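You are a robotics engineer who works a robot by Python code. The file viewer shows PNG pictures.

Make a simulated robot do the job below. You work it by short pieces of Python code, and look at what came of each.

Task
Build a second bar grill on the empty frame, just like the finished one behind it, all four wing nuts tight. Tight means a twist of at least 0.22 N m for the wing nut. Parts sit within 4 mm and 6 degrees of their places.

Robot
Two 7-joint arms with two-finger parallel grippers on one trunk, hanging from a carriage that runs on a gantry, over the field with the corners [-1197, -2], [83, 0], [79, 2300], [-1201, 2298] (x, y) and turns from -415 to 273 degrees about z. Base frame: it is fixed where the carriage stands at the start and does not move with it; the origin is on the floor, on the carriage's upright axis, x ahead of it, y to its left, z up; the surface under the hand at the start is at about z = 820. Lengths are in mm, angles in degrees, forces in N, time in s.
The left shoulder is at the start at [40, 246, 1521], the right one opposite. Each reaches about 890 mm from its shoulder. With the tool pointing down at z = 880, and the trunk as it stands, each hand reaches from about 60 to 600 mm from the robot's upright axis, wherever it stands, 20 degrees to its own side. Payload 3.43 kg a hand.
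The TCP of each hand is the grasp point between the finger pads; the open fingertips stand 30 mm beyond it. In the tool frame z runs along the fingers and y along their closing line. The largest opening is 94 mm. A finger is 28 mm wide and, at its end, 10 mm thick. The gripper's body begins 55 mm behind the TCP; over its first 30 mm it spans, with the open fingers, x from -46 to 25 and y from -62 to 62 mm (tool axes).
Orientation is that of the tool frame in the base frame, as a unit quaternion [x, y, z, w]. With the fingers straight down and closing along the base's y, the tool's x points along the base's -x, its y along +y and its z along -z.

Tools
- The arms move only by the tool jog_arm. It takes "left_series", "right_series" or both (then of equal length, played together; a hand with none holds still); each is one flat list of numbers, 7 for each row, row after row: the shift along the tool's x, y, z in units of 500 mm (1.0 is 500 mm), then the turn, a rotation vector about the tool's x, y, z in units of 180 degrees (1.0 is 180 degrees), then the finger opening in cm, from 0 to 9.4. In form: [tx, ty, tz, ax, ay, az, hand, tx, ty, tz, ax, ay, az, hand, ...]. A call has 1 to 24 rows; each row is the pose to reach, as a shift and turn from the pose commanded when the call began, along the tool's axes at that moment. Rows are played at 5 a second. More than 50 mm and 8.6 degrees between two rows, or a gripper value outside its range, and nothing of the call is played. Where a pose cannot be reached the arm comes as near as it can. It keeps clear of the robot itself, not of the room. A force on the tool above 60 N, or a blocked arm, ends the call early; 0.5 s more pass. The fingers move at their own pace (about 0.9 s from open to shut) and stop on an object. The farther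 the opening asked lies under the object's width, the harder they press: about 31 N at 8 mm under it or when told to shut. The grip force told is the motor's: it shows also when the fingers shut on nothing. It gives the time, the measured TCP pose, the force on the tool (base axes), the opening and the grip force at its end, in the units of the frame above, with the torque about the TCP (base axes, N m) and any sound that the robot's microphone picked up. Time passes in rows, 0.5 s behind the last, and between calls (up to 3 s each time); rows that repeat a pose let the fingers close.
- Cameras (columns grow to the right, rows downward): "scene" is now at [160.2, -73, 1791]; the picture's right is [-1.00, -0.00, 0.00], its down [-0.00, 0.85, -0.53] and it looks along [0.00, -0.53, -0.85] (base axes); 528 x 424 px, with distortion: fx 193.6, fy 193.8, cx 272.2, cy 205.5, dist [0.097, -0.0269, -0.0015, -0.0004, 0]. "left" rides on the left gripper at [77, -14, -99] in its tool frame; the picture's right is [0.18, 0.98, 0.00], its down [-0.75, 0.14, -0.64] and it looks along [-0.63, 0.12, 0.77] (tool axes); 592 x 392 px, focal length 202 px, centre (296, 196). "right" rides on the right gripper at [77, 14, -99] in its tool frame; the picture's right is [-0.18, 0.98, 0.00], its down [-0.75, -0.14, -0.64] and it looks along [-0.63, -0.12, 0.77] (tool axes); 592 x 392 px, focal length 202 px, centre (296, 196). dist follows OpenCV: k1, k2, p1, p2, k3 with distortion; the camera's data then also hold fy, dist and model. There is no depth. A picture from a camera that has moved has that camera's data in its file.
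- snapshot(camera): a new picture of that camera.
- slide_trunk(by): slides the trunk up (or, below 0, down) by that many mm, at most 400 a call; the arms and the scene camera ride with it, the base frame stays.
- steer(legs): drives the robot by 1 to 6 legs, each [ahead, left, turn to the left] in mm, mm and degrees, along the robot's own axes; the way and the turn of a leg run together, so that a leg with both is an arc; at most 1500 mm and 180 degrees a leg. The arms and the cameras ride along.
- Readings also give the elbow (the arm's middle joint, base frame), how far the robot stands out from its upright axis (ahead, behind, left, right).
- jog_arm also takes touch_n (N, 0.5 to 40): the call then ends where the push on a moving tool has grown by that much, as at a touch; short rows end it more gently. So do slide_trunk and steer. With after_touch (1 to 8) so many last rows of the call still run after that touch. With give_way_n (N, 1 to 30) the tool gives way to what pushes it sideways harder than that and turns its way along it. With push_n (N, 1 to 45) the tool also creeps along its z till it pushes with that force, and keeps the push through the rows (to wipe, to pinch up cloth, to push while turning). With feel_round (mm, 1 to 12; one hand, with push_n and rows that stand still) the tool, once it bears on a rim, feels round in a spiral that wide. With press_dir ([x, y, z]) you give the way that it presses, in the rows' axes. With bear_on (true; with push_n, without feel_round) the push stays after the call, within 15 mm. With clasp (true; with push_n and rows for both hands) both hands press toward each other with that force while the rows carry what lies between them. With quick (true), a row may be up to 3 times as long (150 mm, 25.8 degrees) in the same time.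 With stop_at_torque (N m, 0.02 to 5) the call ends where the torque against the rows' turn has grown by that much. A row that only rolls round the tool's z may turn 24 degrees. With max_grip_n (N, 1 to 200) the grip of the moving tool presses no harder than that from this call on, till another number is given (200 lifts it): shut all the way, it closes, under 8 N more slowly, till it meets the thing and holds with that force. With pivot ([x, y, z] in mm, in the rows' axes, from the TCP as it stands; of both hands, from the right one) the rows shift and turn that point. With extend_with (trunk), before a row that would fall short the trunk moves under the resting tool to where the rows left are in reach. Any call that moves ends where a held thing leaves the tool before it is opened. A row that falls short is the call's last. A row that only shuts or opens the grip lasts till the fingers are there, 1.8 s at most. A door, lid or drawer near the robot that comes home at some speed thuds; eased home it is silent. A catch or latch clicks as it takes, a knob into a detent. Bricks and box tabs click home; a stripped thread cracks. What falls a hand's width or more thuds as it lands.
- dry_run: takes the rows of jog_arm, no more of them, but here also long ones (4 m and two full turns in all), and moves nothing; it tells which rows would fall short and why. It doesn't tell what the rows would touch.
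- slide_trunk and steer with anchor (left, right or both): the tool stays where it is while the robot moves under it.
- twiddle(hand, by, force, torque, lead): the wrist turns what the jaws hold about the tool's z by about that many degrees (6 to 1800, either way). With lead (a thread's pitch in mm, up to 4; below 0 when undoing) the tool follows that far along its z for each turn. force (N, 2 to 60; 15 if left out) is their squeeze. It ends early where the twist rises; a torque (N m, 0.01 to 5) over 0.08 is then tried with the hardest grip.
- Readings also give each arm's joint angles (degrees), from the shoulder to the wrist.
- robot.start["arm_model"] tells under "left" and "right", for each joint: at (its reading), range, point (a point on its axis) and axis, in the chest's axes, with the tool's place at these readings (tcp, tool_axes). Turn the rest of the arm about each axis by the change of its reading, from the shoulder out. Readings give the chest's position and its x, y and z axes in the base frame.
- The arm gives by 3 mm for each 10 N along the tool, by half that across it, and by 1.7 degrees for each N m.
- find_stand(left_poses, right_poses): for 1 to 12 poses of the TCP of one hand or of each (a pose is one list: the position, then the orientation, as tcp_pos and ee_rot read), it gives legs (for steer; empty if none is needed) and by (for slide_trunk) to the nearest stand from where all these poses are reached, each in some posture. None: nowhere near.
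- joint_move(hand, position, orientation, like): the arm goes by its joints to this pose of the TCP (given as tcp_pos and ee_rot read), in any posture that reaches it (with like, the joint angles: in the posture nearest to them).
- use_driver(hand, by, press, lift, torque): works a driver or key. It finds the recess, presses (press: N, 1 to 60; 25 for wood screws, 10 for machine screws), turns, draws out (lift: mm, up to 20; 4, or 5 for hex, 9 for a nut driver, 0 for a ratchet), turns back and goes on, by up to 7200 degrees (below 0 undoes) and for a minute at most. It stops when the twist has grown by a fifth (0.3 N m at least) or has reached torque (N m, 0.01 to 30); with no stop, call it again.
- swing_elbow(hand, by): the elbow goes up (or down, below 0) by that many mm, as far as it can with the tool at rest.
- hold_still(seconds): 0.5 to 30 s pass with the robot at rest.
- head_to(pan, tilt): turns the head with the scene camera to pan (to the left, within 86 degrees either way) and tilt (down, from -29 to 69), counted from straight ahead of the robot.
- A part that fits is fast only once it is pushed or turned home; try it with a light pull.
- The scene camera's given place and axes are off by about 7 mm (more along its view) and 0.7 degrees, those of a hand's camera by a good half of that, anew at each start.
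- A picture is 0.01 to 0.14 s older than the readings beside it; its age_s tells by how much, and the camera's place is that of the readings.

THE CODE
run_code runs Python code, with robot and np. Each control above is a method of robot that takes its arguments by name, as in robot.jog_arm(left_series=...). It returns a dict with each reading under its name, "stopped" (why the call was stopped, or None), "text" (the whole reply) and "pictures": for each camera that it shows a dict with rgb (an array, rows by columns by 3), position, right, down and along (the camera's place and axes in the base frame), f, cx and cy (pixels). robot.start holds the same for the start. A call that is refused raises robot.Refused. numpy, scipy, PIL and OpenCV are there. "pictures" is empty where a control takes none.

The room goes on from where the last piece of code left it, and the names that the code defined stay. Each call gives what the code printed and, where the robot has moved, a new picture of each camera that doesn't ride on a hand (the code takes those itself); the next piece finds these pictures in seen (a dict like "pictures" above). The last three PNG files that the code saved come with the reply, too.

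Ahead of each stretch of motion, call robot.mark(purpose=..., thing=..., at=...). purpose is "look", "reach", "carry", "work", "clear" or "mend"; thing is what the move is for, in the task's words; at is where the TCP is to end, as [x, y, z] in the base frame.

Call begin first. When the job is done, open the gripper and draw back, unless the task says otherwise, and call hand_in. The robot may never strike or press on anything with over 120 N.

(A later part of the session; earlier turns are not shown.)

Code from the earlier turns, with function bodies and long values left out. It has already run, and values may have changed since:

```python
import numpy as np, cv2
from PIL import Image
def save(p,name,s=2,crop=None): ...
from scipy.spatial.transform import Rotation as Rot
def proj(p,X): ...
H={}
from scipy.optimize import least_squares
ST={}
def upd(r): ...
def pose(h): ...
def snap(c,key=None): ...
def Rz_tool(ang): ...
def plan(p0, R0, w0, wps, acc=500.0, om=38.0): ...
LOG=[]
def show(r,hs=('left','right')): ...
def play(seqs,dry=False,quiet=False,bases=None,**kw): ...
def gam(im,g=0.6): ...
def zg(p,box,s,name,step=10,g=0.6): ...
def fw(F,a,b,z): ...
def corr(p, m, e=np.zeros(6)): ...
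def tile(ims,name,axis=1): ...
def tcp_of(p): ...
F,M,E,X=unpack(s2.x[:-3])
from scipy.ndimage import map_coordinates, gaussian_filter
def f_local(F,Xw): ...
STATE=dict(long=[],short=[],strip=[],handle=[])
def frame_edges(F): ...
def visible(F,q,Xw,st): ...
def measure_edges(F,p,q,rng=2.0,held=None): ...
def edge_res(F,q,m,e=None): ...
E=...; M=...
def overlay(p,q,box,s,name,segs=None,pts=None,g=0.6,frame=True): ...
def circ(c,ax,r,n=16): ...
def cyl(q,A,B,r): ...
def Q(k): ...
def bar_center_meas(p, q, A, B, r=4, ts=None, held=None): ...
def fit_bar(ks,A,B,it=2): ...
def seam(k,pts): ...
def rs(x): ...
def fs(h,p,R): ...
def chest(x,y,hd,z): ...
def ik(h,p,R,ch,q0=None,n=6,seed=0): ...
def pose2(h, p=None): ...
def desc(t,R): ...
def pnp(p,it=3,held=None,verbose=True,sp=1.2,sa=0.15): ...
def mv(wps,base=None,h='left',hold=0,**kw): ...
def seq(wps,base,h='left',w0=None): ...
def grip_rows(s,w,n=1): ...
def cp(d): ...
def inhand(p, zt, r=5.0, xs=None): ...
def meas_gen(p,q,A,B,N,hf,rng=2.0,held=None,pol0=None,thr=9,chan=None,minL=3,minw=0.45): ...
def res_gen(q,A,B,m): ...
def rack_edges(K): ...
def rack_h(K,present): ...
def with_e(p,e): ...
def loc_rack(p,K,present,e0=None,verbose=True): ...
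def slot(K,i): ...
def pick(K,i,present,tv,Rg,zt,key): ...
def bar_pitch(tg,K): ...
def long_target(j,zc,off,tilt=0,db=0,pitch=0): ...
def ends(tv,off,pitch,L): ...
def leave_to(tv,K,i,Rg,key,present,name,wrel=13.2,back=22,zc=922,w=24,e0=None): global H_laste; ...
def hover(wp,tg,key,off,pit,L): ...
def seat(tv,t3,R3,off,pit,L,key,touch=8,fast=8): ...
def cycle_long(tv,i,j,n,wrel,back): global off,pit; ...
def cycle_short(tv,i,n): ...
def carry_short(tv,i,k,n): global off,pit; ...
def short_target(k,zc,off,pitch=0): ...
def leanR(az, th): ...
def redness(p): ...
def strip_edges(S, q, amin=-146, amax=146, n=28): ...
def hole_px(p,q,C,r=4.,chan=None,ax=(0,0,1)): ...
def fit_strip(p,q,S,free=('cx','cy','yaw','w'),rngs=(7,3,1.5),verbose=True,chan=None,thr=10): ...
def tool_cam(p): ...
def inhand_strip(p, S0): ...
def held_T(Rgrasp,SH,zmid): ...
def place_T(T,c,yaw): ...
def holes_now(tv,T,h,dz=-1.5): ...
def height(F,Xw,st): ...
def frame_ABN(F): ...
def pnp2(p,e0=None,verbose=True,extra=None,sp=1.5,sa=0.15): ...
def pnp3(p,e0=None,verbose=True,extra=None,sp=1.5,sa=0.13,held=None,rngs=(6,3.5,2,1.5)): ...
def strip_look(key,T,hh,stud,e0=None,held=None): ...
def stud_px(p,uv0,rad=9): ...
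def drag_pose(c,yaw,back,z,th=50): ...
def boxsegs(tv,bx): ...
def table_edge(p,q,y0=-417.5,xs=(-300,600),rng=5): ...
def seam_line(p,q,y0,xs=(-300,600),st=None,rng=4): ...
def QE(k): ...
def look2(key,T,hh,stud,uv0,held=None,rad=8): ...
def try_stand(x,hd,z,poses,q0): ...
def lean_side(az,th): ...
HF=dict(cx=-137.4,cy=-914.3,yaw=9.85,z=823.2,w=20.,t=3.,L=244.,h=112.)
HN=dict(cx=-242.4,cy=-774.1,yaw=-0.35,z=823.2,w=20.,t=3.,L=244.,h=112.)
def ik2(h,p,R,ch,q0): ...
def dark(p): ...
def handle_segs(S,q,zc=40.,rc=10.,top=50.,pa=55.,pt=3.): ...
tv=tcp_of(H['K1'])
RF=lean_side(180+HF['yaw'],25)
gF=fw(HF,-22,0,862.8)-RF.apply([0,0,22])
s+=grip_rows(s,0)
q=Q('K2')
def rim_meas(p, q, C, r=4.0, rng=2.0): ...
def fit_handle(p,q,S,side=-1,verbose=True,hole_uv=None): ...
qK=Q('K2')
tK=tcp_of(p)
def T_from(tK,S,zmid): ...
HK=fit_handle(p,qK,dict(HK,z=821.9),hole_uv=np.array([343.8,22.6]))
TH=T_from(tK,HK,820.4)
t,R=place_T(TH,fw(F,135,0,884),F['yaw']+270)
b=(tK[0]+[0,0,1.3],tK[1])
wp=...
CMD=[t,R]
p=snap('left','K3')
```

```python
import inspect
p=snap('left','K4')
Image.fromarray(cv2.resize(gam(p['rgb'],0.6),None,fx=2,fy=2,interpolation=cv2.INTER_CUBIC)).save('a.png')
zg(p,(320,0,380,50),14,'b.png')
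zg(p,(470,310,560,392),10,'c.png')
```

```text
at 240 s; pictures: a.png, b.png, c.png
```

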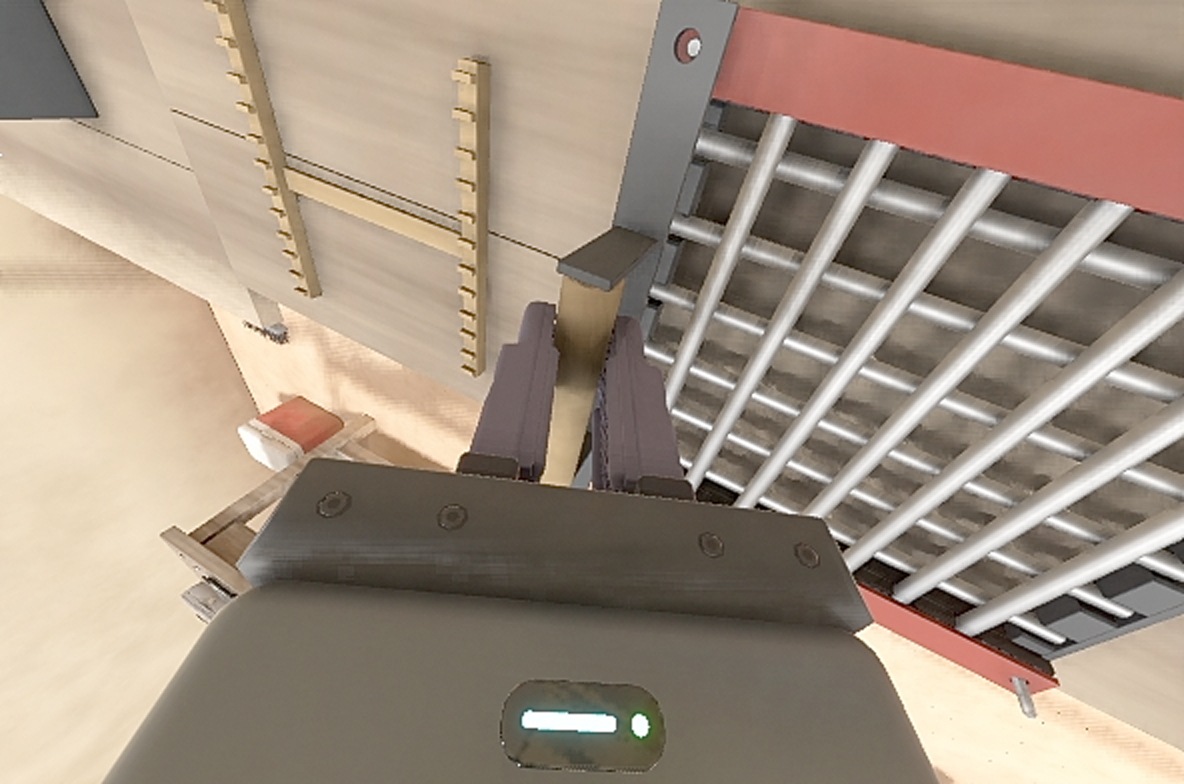

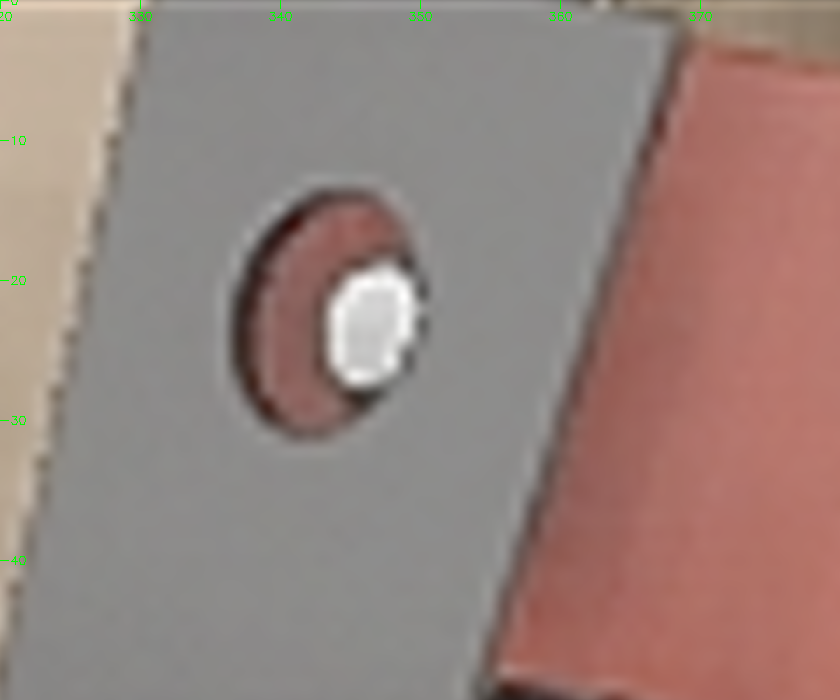

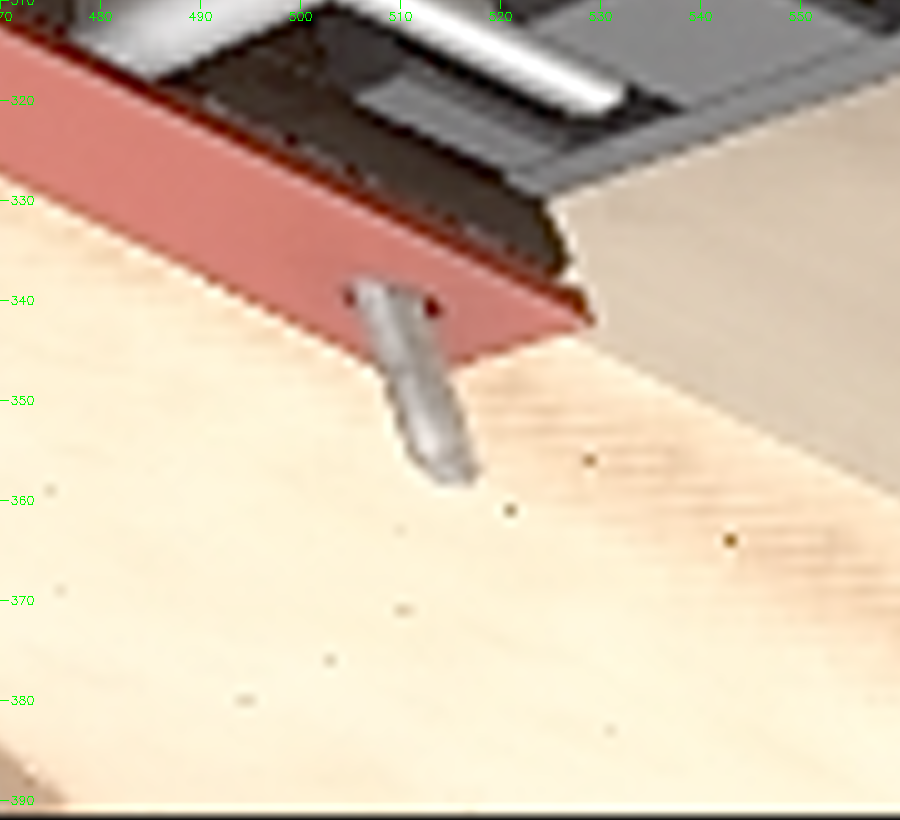

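```python
HELD_H=[((-146,104),(5,28),(53,66)),((-80,38),(-12,28),(0,62))]
p=H['K4']; p['held']=HELD_H; p['st']=cp(STATE)
uv,ar=stud_px(p,(346.5,23.2),6.5); print(uv,ar)
q0=corr(p,M['left']); print(proj(q0,fw(F,135,-112,876)),proj(q0,fw(F,-135,112,875)),proj(q0,fw(F,-135,112,857.3)))
ex=[(fw(F,135,-112,876),uv)]
for extra in (ex, ex+[(fw(F,-135,112,857.3),np.array([509.2,340.0]))]):
    tv=pnp3(p,extra=extra,rngs=(3,2,1.5)); print(desc(*tv)); print(holes_now(tv,TH,112))
    q=corr(p,M['left'],p['e']); print('seam',seam_line(p,q,-574,rng=3))
sg=circ(fw(F,135,-112,876),[0,0,1],2.2)
for s in(1,-1):
    c=tv[0]+tv[1].apply(TH[0]+TH[1].apply([s*112,0,1.5])); sg+=circ(c,[0,0,1],4)
tile([overlay(p,q,(0,0,592,392),2,None,sg,g=0.8)],'a.png')
tile([overlay(p,q,(320,0,380,50),10,None,sg,g=0.8,frame=False),overlay(p,q,(470,300,560,380),6,None,sg,g=0.8)],'b.png')
```

```text
[346.7   22.44] 16.757446808510643
[345.8  28.3] [513.16 357.58] [507.07 339.86]
  pnp3 [2, 2, 2] edges, mad 0.32 px e [-0.33  2.49 -0.07  0.07  0.03  0.07] sd [0.49 0.38 0.55 0.11]
[ 298.63 -588.96  942.47] yaw -89.69 lean [23.94  0.19]
[[ 134.87 -111.37  880.5 ]
 [ 135.84  112.63  880.21]]
seam (107, np.float64(-574.03), np.float64(0.137), np.float64(374.0), np.float64(598.0), np.float64(0.18))
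  pnp3 [2, 2, 2] edges, mad 0.43 px e [-0.3   3.02  0.05 -0.09  0.05 -0.02] sd [0.48 0.36 0.53 0.05]
[ 298.74 -588.74  942.36] yaw -89.79 lean [23.92 -0.  ]
[[ 134.8  -111.35  880.64]
 [ 136.15  112.64  879.71]]
seam (106, np.float64(-574.01), np.float64(0.038), np.float64(374.0), np.float64(598.0), np.float64(0.16))
at 240 s; pictures: a.png, b.png
```

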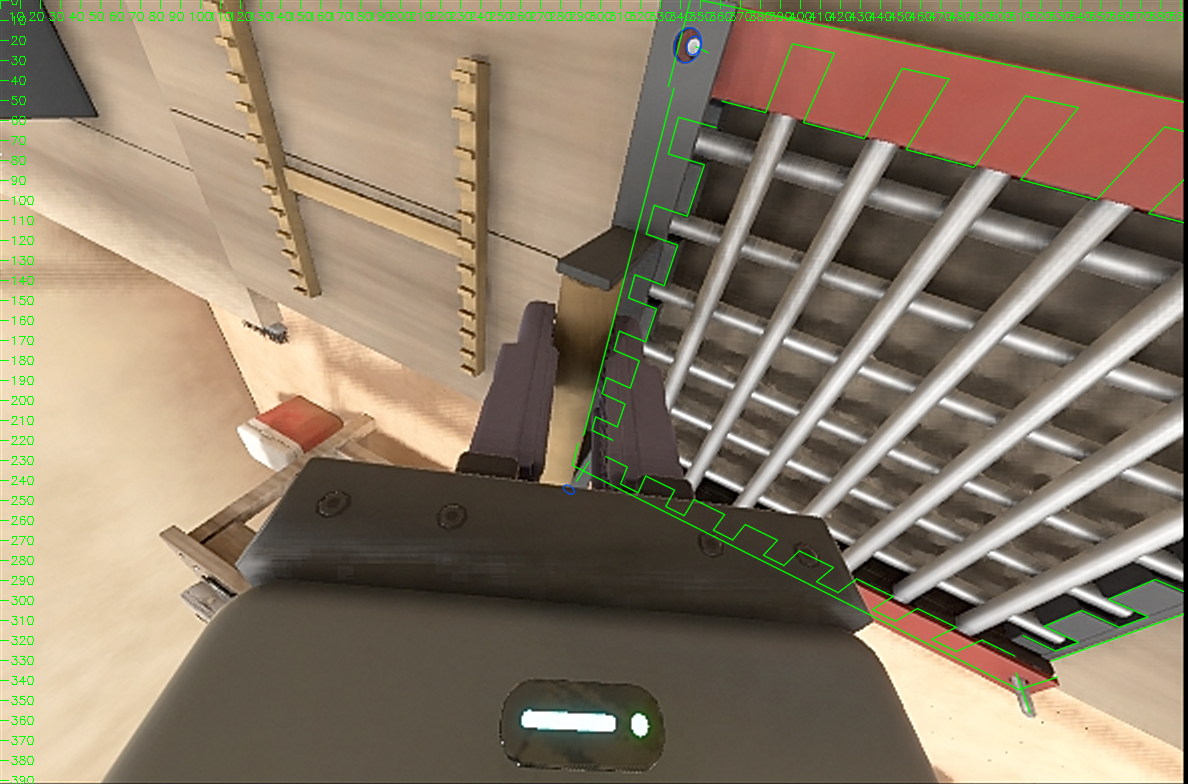

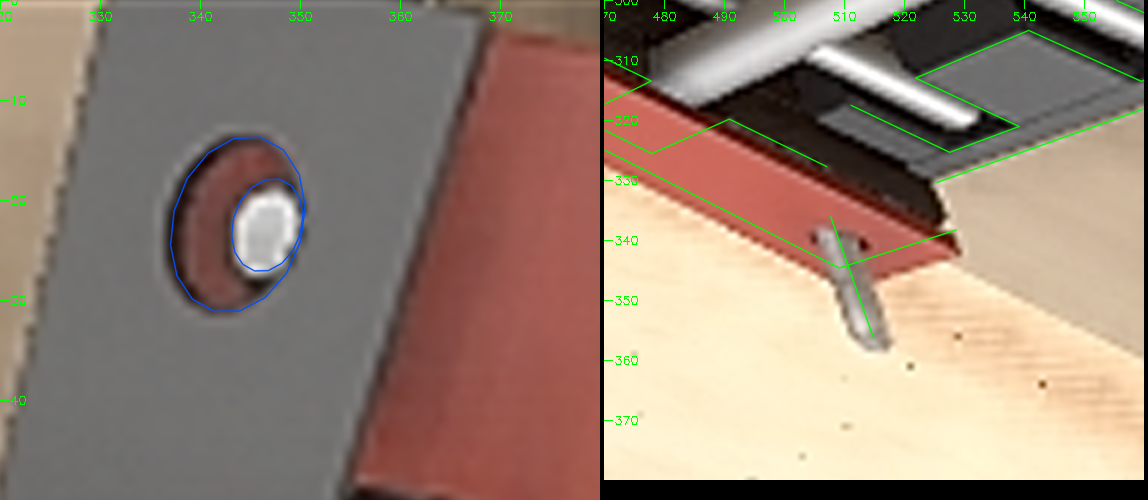

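```python
print(ST['left_force'] if 'left_force' in ST else [k for k in ST])
t0,R0=CMD
t1=t0+np.array([-0.2,-0.4,-9.5])
robot.mark(purpose='carry',thing='handle',at=list(t0+np.array([0,0,-23.])))
r=mv([dict(p=t0+np.array([-0.2,-0.4,-3]),R=R0,v=15),dict(p=t1,R=R0,v=10)],base=(t0,R0),touch_n=4)
CMD=[t1,R0]
print(r['text'])
p=snap('left','K5'); zg(p,(310,0,400,60),10,'b.png')
```

```text
['stopped', 'taken', 'left_tcp_pos', 'left_ee_rot', 'left_gripper_width', 'left_joint angles', 'right_tcp_pos', 'right_ee_rot', 'right_gripper_width', 'right_joint angles', 'chest position', 'chest axes', 'robot x, y, heading', 'time_s', 'left_ft_force', 'left_wrist_torque', 'left_gripper_force', 'left_elbow', 'right_ft_force', 'right_wrist_torque', 'right_gripper_force', 'right_elbow', "left joints allow a turn about the tool's z of", "right joints allow a turn about the tool's z of", 'trunk travel left (down, up)', 'stands out', 'head pan, tilt', 'left_mean force', 'right_mean force', 'stopped in row 5 (left hand)', 'stopped in row 4 (left hand)', 'stopped in row 6 (left hand)', 'stopped in row 11 (left hand)', 'stopped in row 10 (left hand)']
t=241.0 stopped=None
 left: [299.5, -591.1, 933.9] yaw -89.82 zax [0.42 0.  ] F[0.3, -0.3, -2.8] T[-0.04, 0.02, -0.01] w 19.4 g 30.8 q[-22.8, 93.3, -122.7, 102.5, 30.9, -3.1, 2.7] el[-45.9, -572.4, 1342.1]
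  >> left joints allow a turn about the tool's z of: [170.0, -170.0]
time_s: 241.0
left_tcp_pos: [299.5, -591.1, 933.9]
left_ee_rot: [0.692, -0.69, 0.151, -0.152]
left_ft_force: [0.3, -0.3, -2.8]
left_wrist_torque: [-0.04, 0.02, -0.01]
left_gripper_width: 19.4
left_gripper_force: 30.8
left_joint angles: [-22.8, 93.3, -122.7, 102.5, 30.9, -3.1, 2.7]
left_elbow: [-45.9, -572.4, 1342.1]
right_tcp_pos: [-448.7, 224.1, 797.7]
right_ee_rot: [0.996, -0.087, -0.001, -0.003]
right_ft_force: [-0.1, 0.4, -0.2]
right_wrist_torque: [0.0, 0.01, 0.01]
right_gripper_width: 23.6
right_gripper_force: 0.1
right_joint angles: [58.4, 10.4, -78.8, 42.4, -68.7, -24.0, 114.3]
right_elbow: [-205.0, 330.3, 1166.4]
left joints allow a turn about the tool's z of: [170.0, -170.0]
trunk travel left (down, up): [-494.0, 287.0]
robot x, y, heading: [78.8, 1.4, 170.1]
stands out: [623.0, 355.0, 654.0, 354.0]
chest position: [74.3, 1.2, 1338.5]
chest axes: [[-0.985, 0.1727, 0.0001], [-0.1727, -0.985, -0.0002], [0.0, -0.0002, 1.0]]
head pan, tilt: [84.9, 57.9]
at 241 s; pictures: scene, b.png
```

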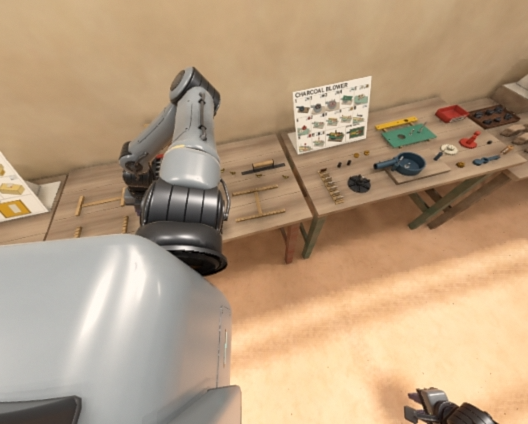

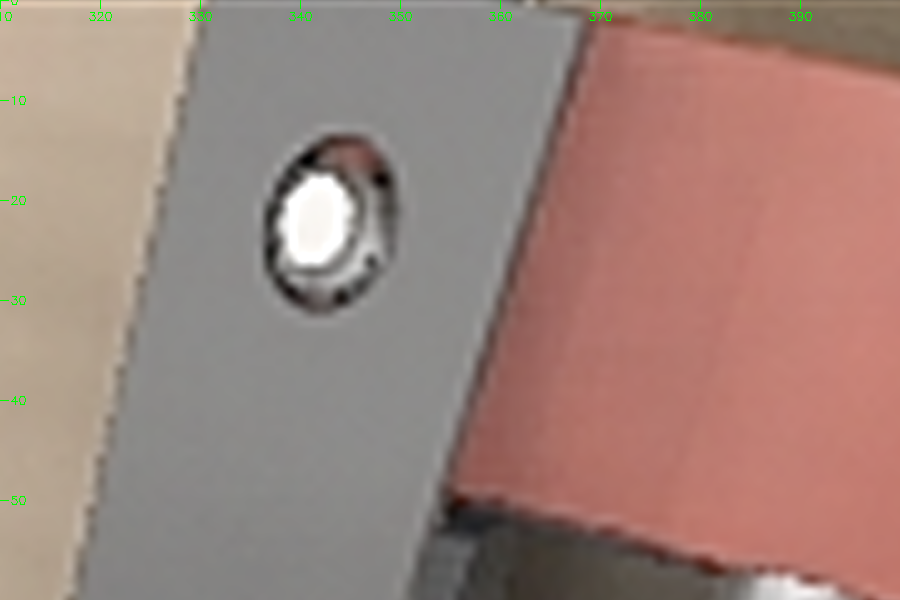

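```python
print(LOG[-2][:400])
t0,R0=CMD
t1=t0+np.array([0,0,-17.])
r=mv([dict(p=t0+np.array([0,0,-10]),R=R0,v=25),dict(p=t1,R=R0,v=9)],base=(t0,R0),touch_n=6)
print(r['text'][:500])
p=snap('left','K6'); zg(p,(310,0,400,60),10,'b.png')
Image.fromarray(cv2.resize(gam(p['rgb'],0.6),None,fx=2,fy=2,interpolation=cv2.INTER_CUBIC)).save('a.png')
```

```text
time_s: 239.5
left_tcp_pos: [299.1, -591.0, 943.9]
left_ee_rot: [0.692, -0.689, 0.151, -0.153]
left_ft_force: [0.0, -0.4, -2.3]
left_wrist_torque: [-0.06, 0.01, 0.01]
left_gripper_width: 19.4
left_gripper_force: 30.8
left_joint angles: [-23.2, 94.3, -123.4, 103.4, 31.8, -2.8, 2.0]
left_elbow: [-48.3, -573.1, 1345.0]
right_tcp_pos: [-448.7, 224.1, 797.7]
right_ee_rot: [0.996, -0.087, -0.001, -0.003
t=243.0 stopped=stopped in row 7 (left hand): the force on the tool changed by as much as was asked; the commanded pose now lies on the row's line, as far along as the tool got
 left: [298.5, -591.0, 920.7] yaw -89.85 zax [0.42 0.01] F[0.4, 1.0, -1.6] T[-0.03, 0.06, 0.05] w 19.4 g 30.9 q[-22.4, 91.8, -122.0, 101.0, 29.9, -3.3, 3.7] el[-44.3, -574.4, 1330.5]
  >> left joints allow a turn about the tool's z of: [170.0, -160.0] | stopped in row 7 (left hand): the force on the tool changed by as much as was asked; the commanded pose now lies on the row's line, as far along as the tool got
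time_s: 243.0
left_tcp_pos: [298.5, -591.0, 920.7]
left_ee_rot: [0.691, -0.69, 0.149, -0.153]
left_ft_force: [0.4, 1.0, -1.6]
left_wrist_torque: [-0.03, 0.06, 0.05]
left_gripper_width: 19.4
left_gripper_force: 30.9
left_joint angles: [-22.4, 91.8, -122.0, 101.0, 29.9, -3.3, 3.7]
left_elbow: [-44.3, -574.4, 1330.5]
right_tcp_pos: [-448.7, 223.9, 797.6]
right_ee_rot: [0.996, -0.087, -0.001, -0.003]
right_ft_force: [0.7, 0.1, 0.4]
right_wrist_torque: [-0.02, 0.02, -0.03]
right_gripper_width: 23.6
r
at 243 s; pictures: scene, b.png, a.png
```

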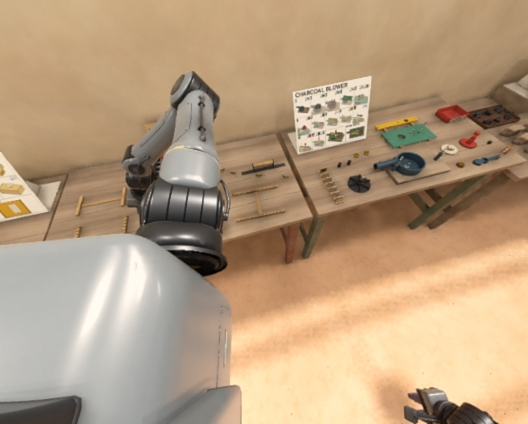

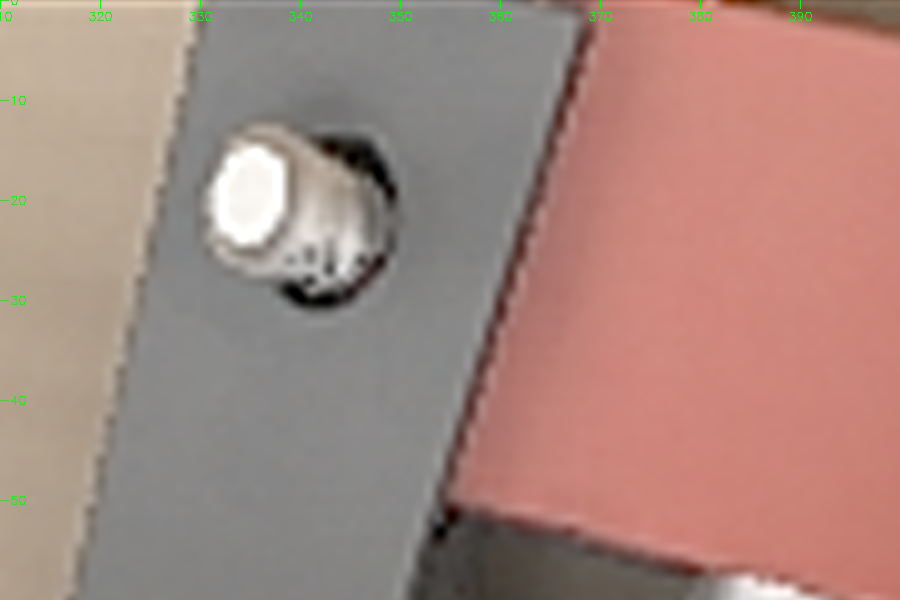

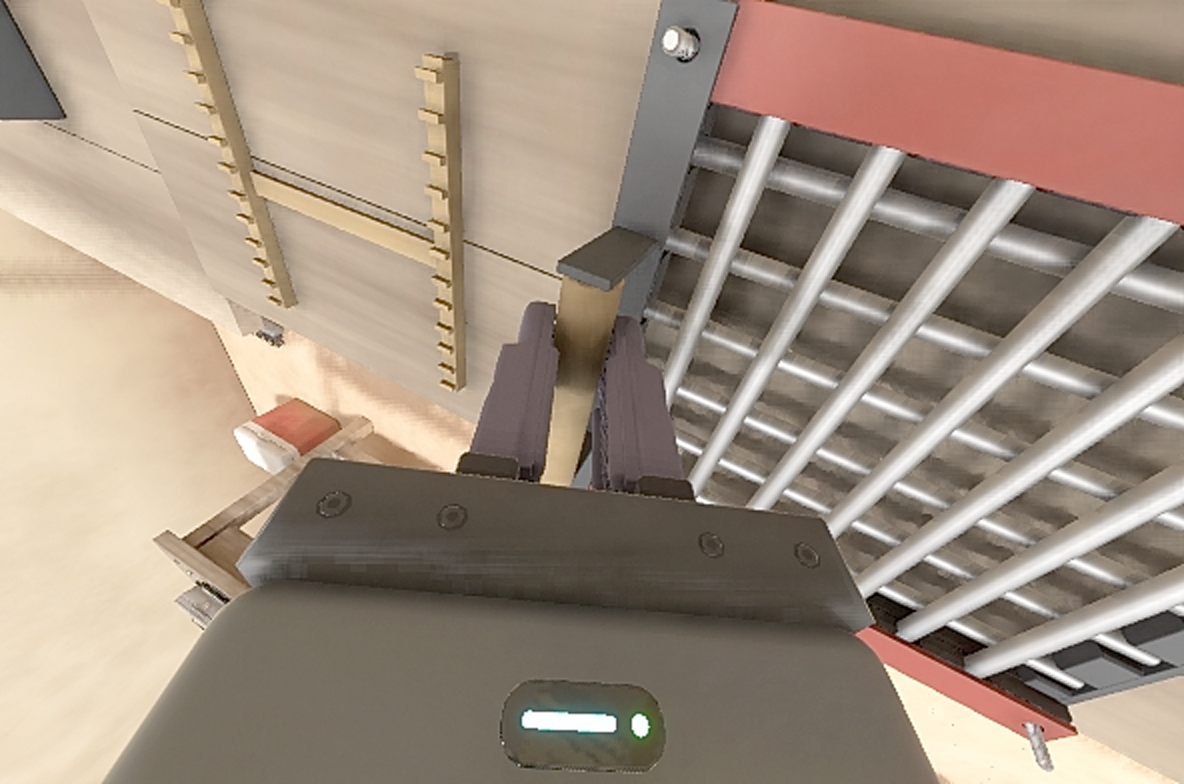

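```python
STATE['handle'].append(1)
print(HN)
qt=tool_cam(H['K6']); 
for x in (84,88,90): print(x,proj(qt,[x,0,885-823.2]))
base=pose2('left'); t0,R0=base
zax=R0.apply([0,0,1])
hov=fw(HN,-24,0,935); Rg=Rz_tool(180+HN['yaw'])
W_rel=[dict(p=t0-zax*45,R=R0,w=46,v=150,b=25),dict(p=[230,-610,1000],R=Rz_tool(262)*Rot.from_euler('x',0,degrees=True),w=46,v=260,b=60),dict(p=[-180,-755,995],R=Rz_tool(192),w=48,v=300,b=60),dict(p=hov,R=Rg,w=48,v=200)]
s=grip_rows([(t0,R0,0)],46,3)+plan(t0,R0,46,W_rel); print(len(s))
play({'left':s},bases={'left':base},dry=True)
```

```text
{'cx': -242.4, 'cy': -774.1, 'yaw': -0.35, 'z': 823.2, 'w': 22.0, 't': 3.0, 'L': 246.0, 'h': 112.0}
84 [313.01  30.73]
88 [314.6   22.44]
90 [315.41  18.16]
22
every row is in reach
at 243 s; pictures: scene
```

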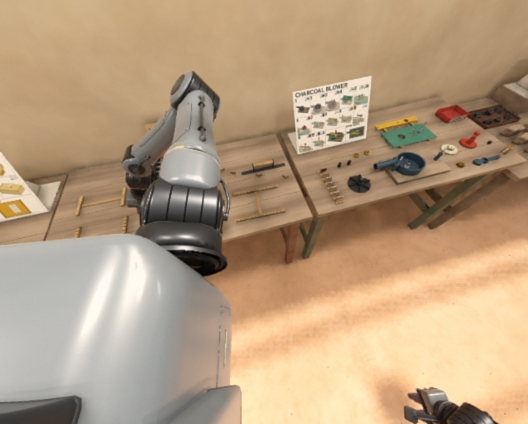

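```python
robot.mark(purpose='clear',thing='handle',at=list(t0-zax*45))
s1=grip_rows([(t0,R0,0)],46,3)+plan(t0,R0,46,[dict(p=t0-zax*50,R=R0,w=46,v=160)])
r=play({'left':s1},bases={'left':base})
snap('left','K7')
robot.mark(purpose='reach',thing='handle',at=list(fw(HN,-24,0,885)))
r=mv(W_rel[1:],base=s1[-1][:2]); CMD=[hov,Rg]
p=snap('left','N1'); q=corr(p,M['left'])
tile([overlay(p,q,(0,0,592,392),2,None,handle_segs(HN,q,39.6,10,49,53.5),g=0.8,frame=False)],'a.png')
Image.fromarray(cv2.resize(gam(H['K7']['rgb'],0.6),None,fx=2,fy=2,interpolation=cv2.INTER_CUBIC)).save('b.png')
```

```text
t=245.4 stopped=None
 left: [277.5, -593.8, 966.6] yaw -89.81 zax [0.42 0.  ] F[-0.6, -0.6, 0.3] T[0.0, 0.01, 0.0] w 46.4 g 0.0 q[-23.3, 100.4, -121.1, 108.0, 28.9, -0.9, 0.1] el[-63.6, -566.3, 1378.7]
  >> left joints allow a turn about the tool's z of: [170.0, -180.0]
t=249.5 stopped=None
 left: [-265.1, -775.4, 934.7] yaw 179.77 zax [0. 0.] F[0.4, 0.8, -0.2] T[-0.02, 0.01, -0.04] w 47.5 g 0.1 q[-58.0, 111.3, -36.9, 59.6, 8.6, 41.6, -57.7] el[-163.6, -536.6, 1374.8]
  >> left joints allow a turn about the tool's z of: [120.0, -280.0]
at 249 s; pictures: scene, a.png, b.png
```

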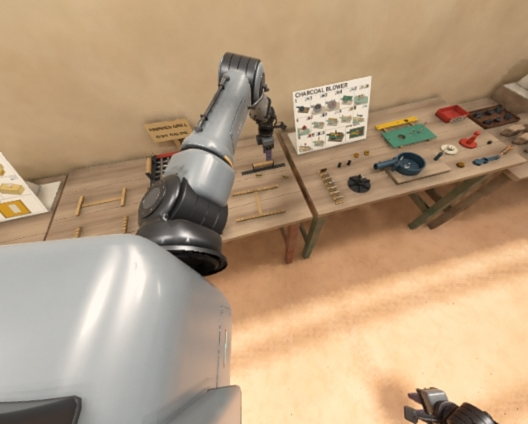

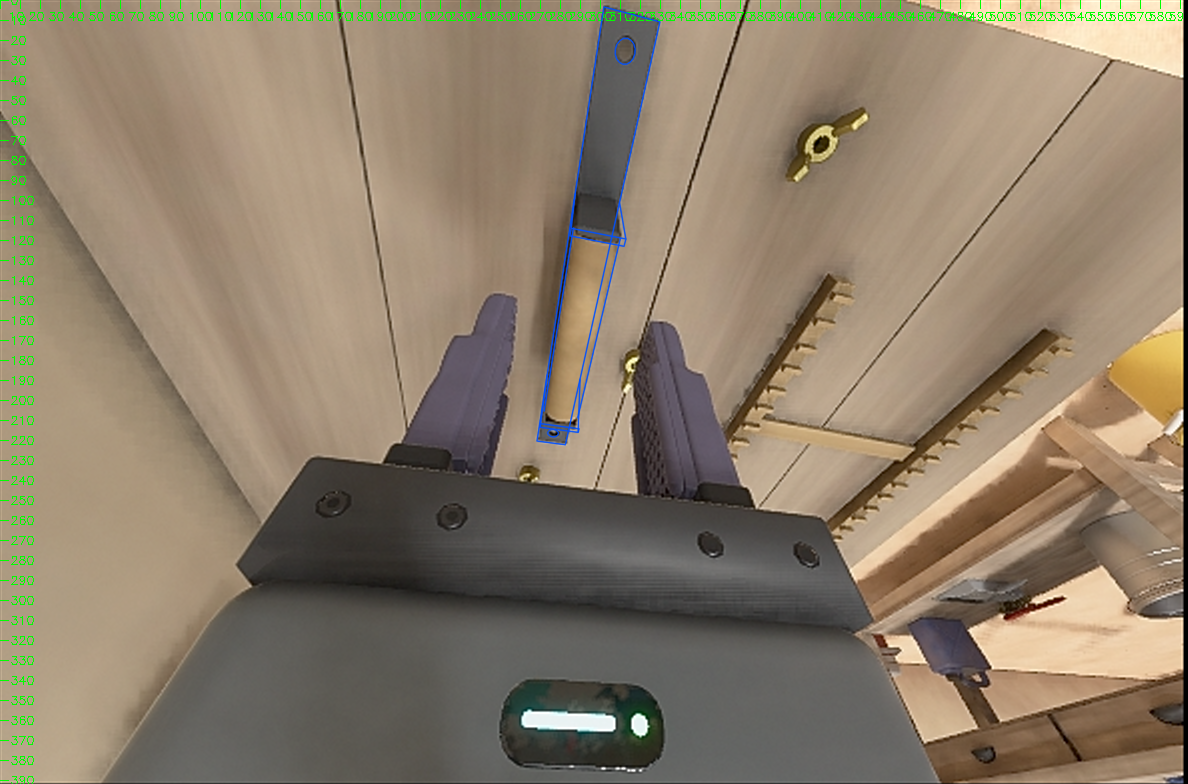

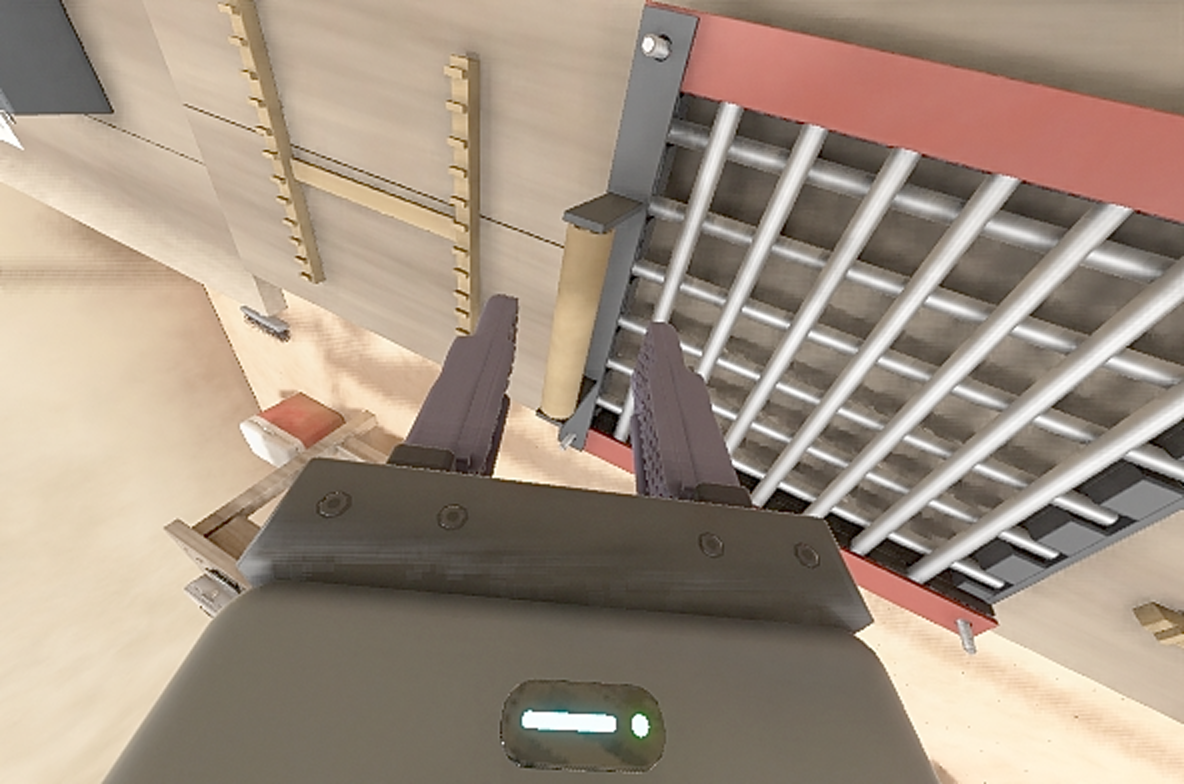

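```python
p=H['N1']; q=corr(p,M['left'])
HN2=fit_handle(p,q,HN,side=-1)
sg=handle_segs(HN2,q,39.6,10,49,53.5)
tile([overlay(p,q,(285,0,345,60),9,None,sg,g=0.6,frame=False),overlay(p,q,(255,190,315,250),9,None,sg,g=0.6,frame=False)],'a.png')
tile([zg(p,(285,0,345,60),9,None),zg(p,(255,190,315,250),9,None)],'b.png')
zg(p,(385,45,445,100),14,'c.png')
print(desc(*tcp_of(p)))
```

```text
handle 17 mad 0.03 [-243.02 -773.85   -0.17   22.08] sd [0.17 0.36 0.22 0.13] hole [-355.02 -773.52  823.2 ]
[-268.23 -776.07  933.07] yaw 179.75 lean [0.3  0.27]
at 249 s; pictures: a.png, b.png, c.png
```

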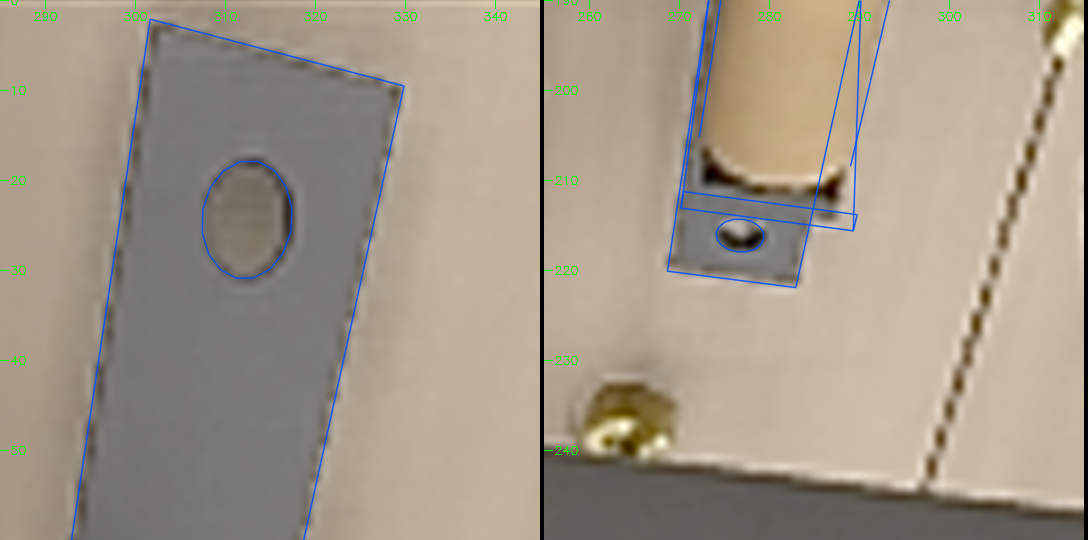

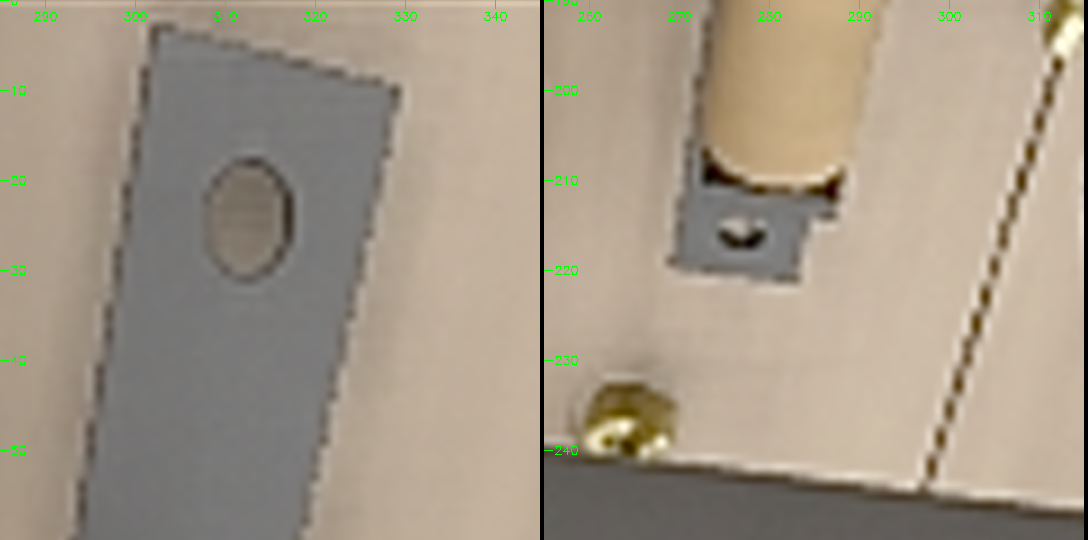

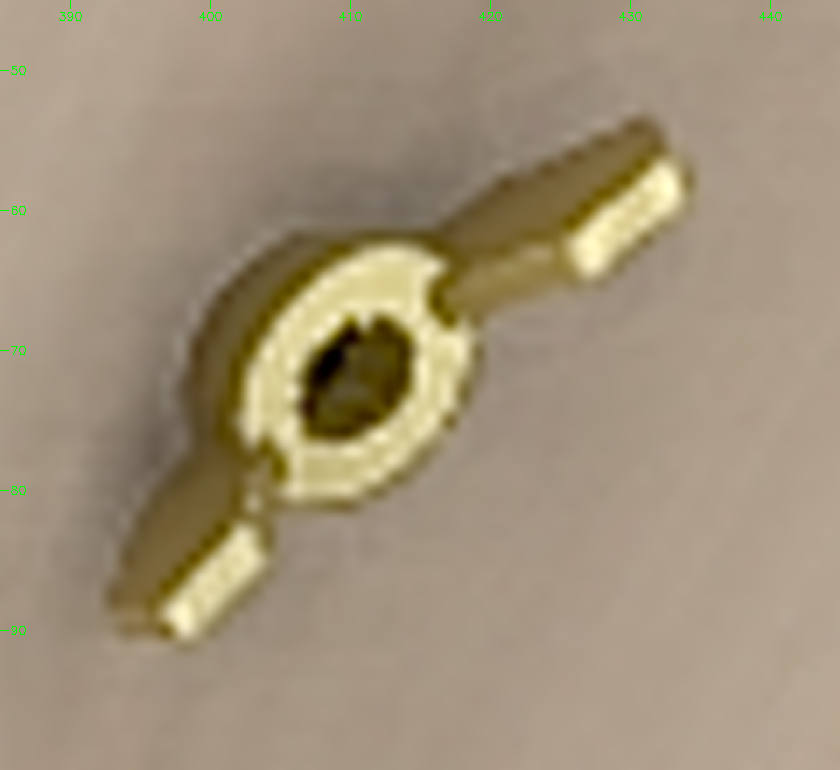

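```python
tv=tcp_of(H['N1']); g=fw(HN2,-24,0,884); Rg=Rz_tool(180+HN2['yaw'])
s=plan(*tv,48,[dict(p=g+[0,0,22],R=Rg,w=44,v=120,b=10),dict(p=g,R=Rg,w=36,v=80)])
r=play({'left':s},bases={'left':tv})
p=snap('left','N2'); q=corr(p,M['left']); print(desc(*tcp_of(p)))
HN3=fit_handle(p,q,HN2,side=-1)
tile([overlay(p,q,(150,0,450,260),3,None,handle_segs(HN3,q,39.6,10,49,53.5),g=0.8,frame=False)],'a.png')
t=tcp_of(p)[0]; print('tcp in handle frame',f_local(HN3,t))
```

```text
t=250.9 stopped=None
 left: [-263.9, -773.4, 893.2] yaw -179.89 zax [-0.01 -0.01] F[0.0, 0.2, -0.2] T[-0.03, 0.02, -0.02] w 36.5 g 0.2 q[-64.2, 101.9, -11.7, 55.3, -17.0, 38.3, -78.8] el[-132.5, -550.4, 1337.7]
  >> left hand out of reach, approached as far as the arm can: row 4 (row 4: joint 1 at its end (1 is at the shoulder); short by 9.0 mm and 0.0 degrees) | left joints allow a turn about the tool's z of: [90.0, -260.0]
[-263.76 -773.54  893.57] yaw -179.78 lean [-0.35 -0.25]
  handle 15 mad 0.04 [-243.04 -774.14   -0.22   22.2 ] sd [20.    0.32  0.2   0.11] hole [-355.04 -773.72  823.2 ]
tcp in handle frame (np.float64(-20.716460169934603), np.float64(0.5198533911832675))
at 251 s; pictures: scene, a.png
```

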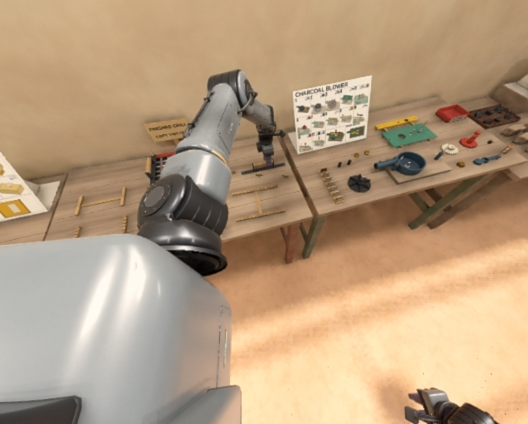

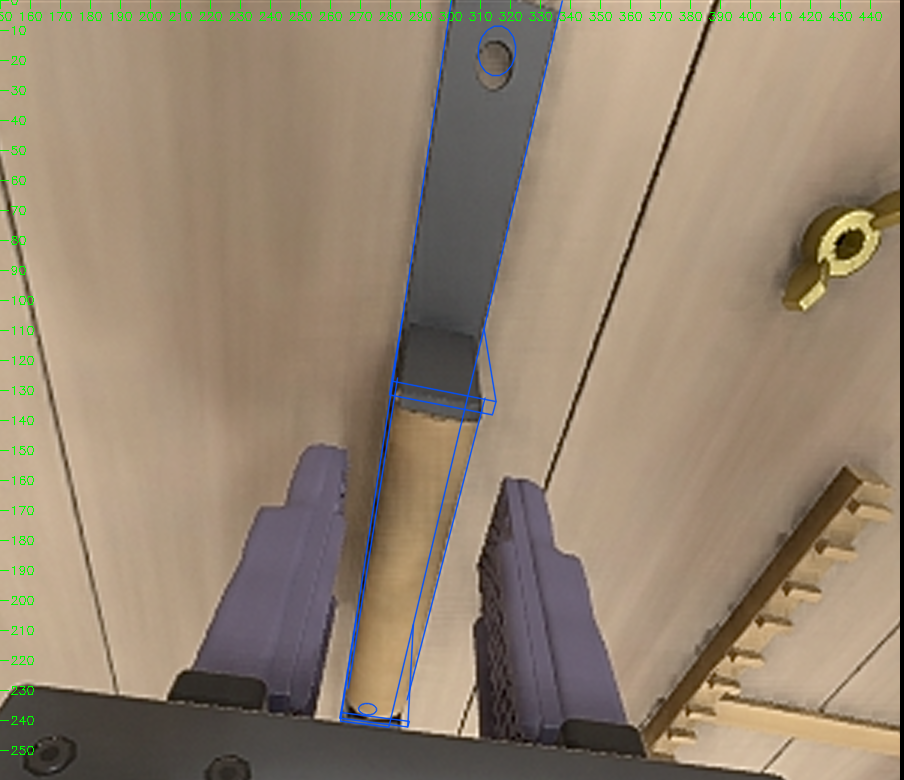

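```python
qn=ST['left_joint angles']
tg={'hN':(g,Rg),'hP':(fw(F,-135,-24,918),Rz_tool(270)),'n0':([-341,-680,853],Rz_tool(150)),'n1':([-211,-732,853],Rz_tool(180)),'n2':([-79,-792,853],Rz_tool(200)),'n3':([-23,-824,853],Rz_tool(200))}
for a in(-1,1):
    for b in(-1,1): tg['s%d%d'%(a,b)]=(fw(F,135*a,112*b,893),Rz_tool(270))
for z in(1336,1300,1260,1220):
    print(z)
    for k,(P,R) in tg.items():
        q0=qn if k[0]=='n' or k=='hN' else [-30,95,-100,105,20,10,0]
        print('  ',k,*ik2('left',P,R,chest(75.1,1.1,170.1,z),q0))
```

```text
1336
   hN 7.2 [-65. 101. -10.  56. -17.  37. -80.] [-131. -551. 1334.]
   hP 0.0 [-23. 113. -97. 115.  30.  -0.   6.] [ -98. -548. 1432.]
   n0 20.7 [ -65.  107.   -4.   70.  -19.   24. -101.] [-163. -537. 1349.]
   n1 0.0 [-53. 102. -30.  69.  -7.  28. -73.] [-122. -554. 1346.]
   n2 0.0 [-65.  96. -43.  60.  21.  31. -44.] [ -85. -565. 1320.]
   n3 0.0 [-65.  86. -41.  49.  20.  37. -50.] [ -37. -571. 1297.]
   s-1-1 0.0 [-22. 105. -98.  95.  31.  10.  13.] [ -82. -561. 1393.]
   s-11 0.0 [-22. 107. -93. 132.  27. -22.  -2.] [ -88. -559. 1400.]
   s1-1 0.0 [-63.  69. -94.  60.  67.   2.  19.] [  74. -558. 1270.]
   s11 0.0 [ -55.   70. -101.  103.   71.  -16.  -19.] [  60. -559. 1257.]
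1300
   hN 0.0 [-50. 104. -24.  58. -19.  40. -80.] [-132. -550. 1321.]
   hP 0.0 [ -23.  118. -100.  118.   32.    2.    6.] [-108. -535. 1424.]
   n0 0.0 [-65. 114. -13.  68. -12.  31. -93.] [-191. -519. 1329.]
   n1 0.0 [-44. 108. -45.  74.   1.  29. -67.] [-136. -546. 1345.]
   n2 0.0 [ -65.   62.   49.   51.  -68.    3. -122.] [  53. -561. 1224.]
   n3 0.0 [ -65.   65.   41.   38.  -66.   13. -130.] [  41. -563. 1226.]
   s-1-1 0.0 [ -22.  110. -101.   98.   33.   12.   13.] [ -90. -553. 1385.]
   s-11 0.0 [-23. 113. -96. 137.  30. -20.  -4.] [-100. -547. 1397.]
   s1-1 0.0 [-65.  72. -98.  63.  72.   0.  19.] [  63. -563. 1247.]
   s11 0.0 [ -58.   72. -104.  106.   76.  -14.  -22.] [  55. -563. 1234.]
1260
   hN 0.0 [-37. 109. -41.  63. -14.  41. -75.] [-135. -544. 1319.]
   hP 0.0 [ -24.  124. -103.  122.   35.    6.    5.] [-117. -517. 1414.]
   n0 0.0 [-51. 116. -24.  73. -14.  32. -93.] [-183. -518. 1324.]
   n1 0.0 [-36. 114. -55.  79.   4.  30. -65.] [-141. -537. 1340.]
   n2 0.0 [ -65.   59.   62.   54.  -78.   -7. -125.] [  69. -557. 1183.]
   n3 0.0 [ -65.   61.   62.   39.  -77.   -3. -137.] [  60. -560. 1187.]
   s-1-1 0.0 [ -21.  116. -104.  102.   35.   14.   12.] [ -98. -541. 1375.]
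   s-11 0.0 [ -24.  120. -100.  142.   34.  -16.   -6.] [-113. -529. 1393.]
   s1-1 0.0 [ -65.   74. -105.   66.   79.   -3.   19.] [  53. -566. 1215.]
   s11 0.0 [ -61.   74. -106.  110.   81.  -11.  -24.] [  50. -566. 1207.]
1220
   hN 0.0 [-28. 114. -50.  67. -12.  43. -74.] [-133. -537. 1311.]
   hP 0.0 [ -24.  130. -107.  124.   37.   10.    4.] [-126. -496. 1402.]
   n0 0.0 [-42. 120. -32.  77. -13.  34. -92.] [-179. -511. 1318.]
   n1 0.0 [-29. 119. -62.  83.   5.  32. -65.] [-139. -527. 1333.]
   n2 10.7 [ -65.   57.   71.   57.  -83.  -13. -125.] [  82. -554. 1143.]
   n3 16.1 [ -41.   78.   29.    3.  -83.   12. -154.] [ -47. -567. 1158.]
   s-1-1 0.0 [ -21.  121. -107.  105.   37.   17.   12.] [-104. -527. 1364.]
   s-11 9.6 [-65. 125. -85. 143.  63.  -9.  -5.] [-209. -499. 1289.]
   s1-1 7.1 [ -65.   77. -111.   71.   83.   -4.   18.] [  36. -570. 1186.]
   s11 8.9 [ -65.   77. -107.  114.   83.   -8.  -26.] [  35. -570. 1184.]
at 251 s; pictures: none, as the robot has not moved
```

```python
r=upd(robot.slide_trunk(by=-9.5)); show(r,['left'])
base=pose('left')
r=play({'left':grip_rows([(base[0],base[1],0)],0,2)},bases={'left':base})
p=snap('left','N3'); q=corr(p,M['left']); tN=tcp_of(p); print(desc(*tN))
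zg(p,(290,0,345,50),14,'b.png')
tile([overlay(p,q,(150,0,450,260),3,None,handle_segs(HN3,q,39.6,10,49,53.5),g=0.8,frame=False)],'a.png')
```

```text
t=251.8 stopped=None
 left: [-264.7, -771.5, 885.6] yaw -179.89 zax [-0.01 -0.01] F[-0.5, -0.1, -0.3] T[0.02, 0.0, -0.02] w 36.5 g 0.1 q[-67.7, 101.6, -8.0, 54.5, -17.5, 38.2, -79.3] el[-135.4, -549.8, 1326.3]
t=252.9 stopped=None
 left: [-263.7, -773.6, 884.9] yaw 180.00 zax [-0.01 -0.01] F[0.5, -0.6, 0.1] T[-0.03, -0.02, 0.03] w 19.4 g 31.5 q[-66.9, 101.5, -8.5, 54.8, -17.8, 38.0, -79.5] el[-132.8, -550.7, 1325.3]
  >> left joints allow a turn about the tool's z of: [90.0, -260.0]
[-264.12 -772.02  884.12] yaw -179.93 lean [-0.29 -0.35]
at 253 s; pictures: scene, b.png, a.png
```

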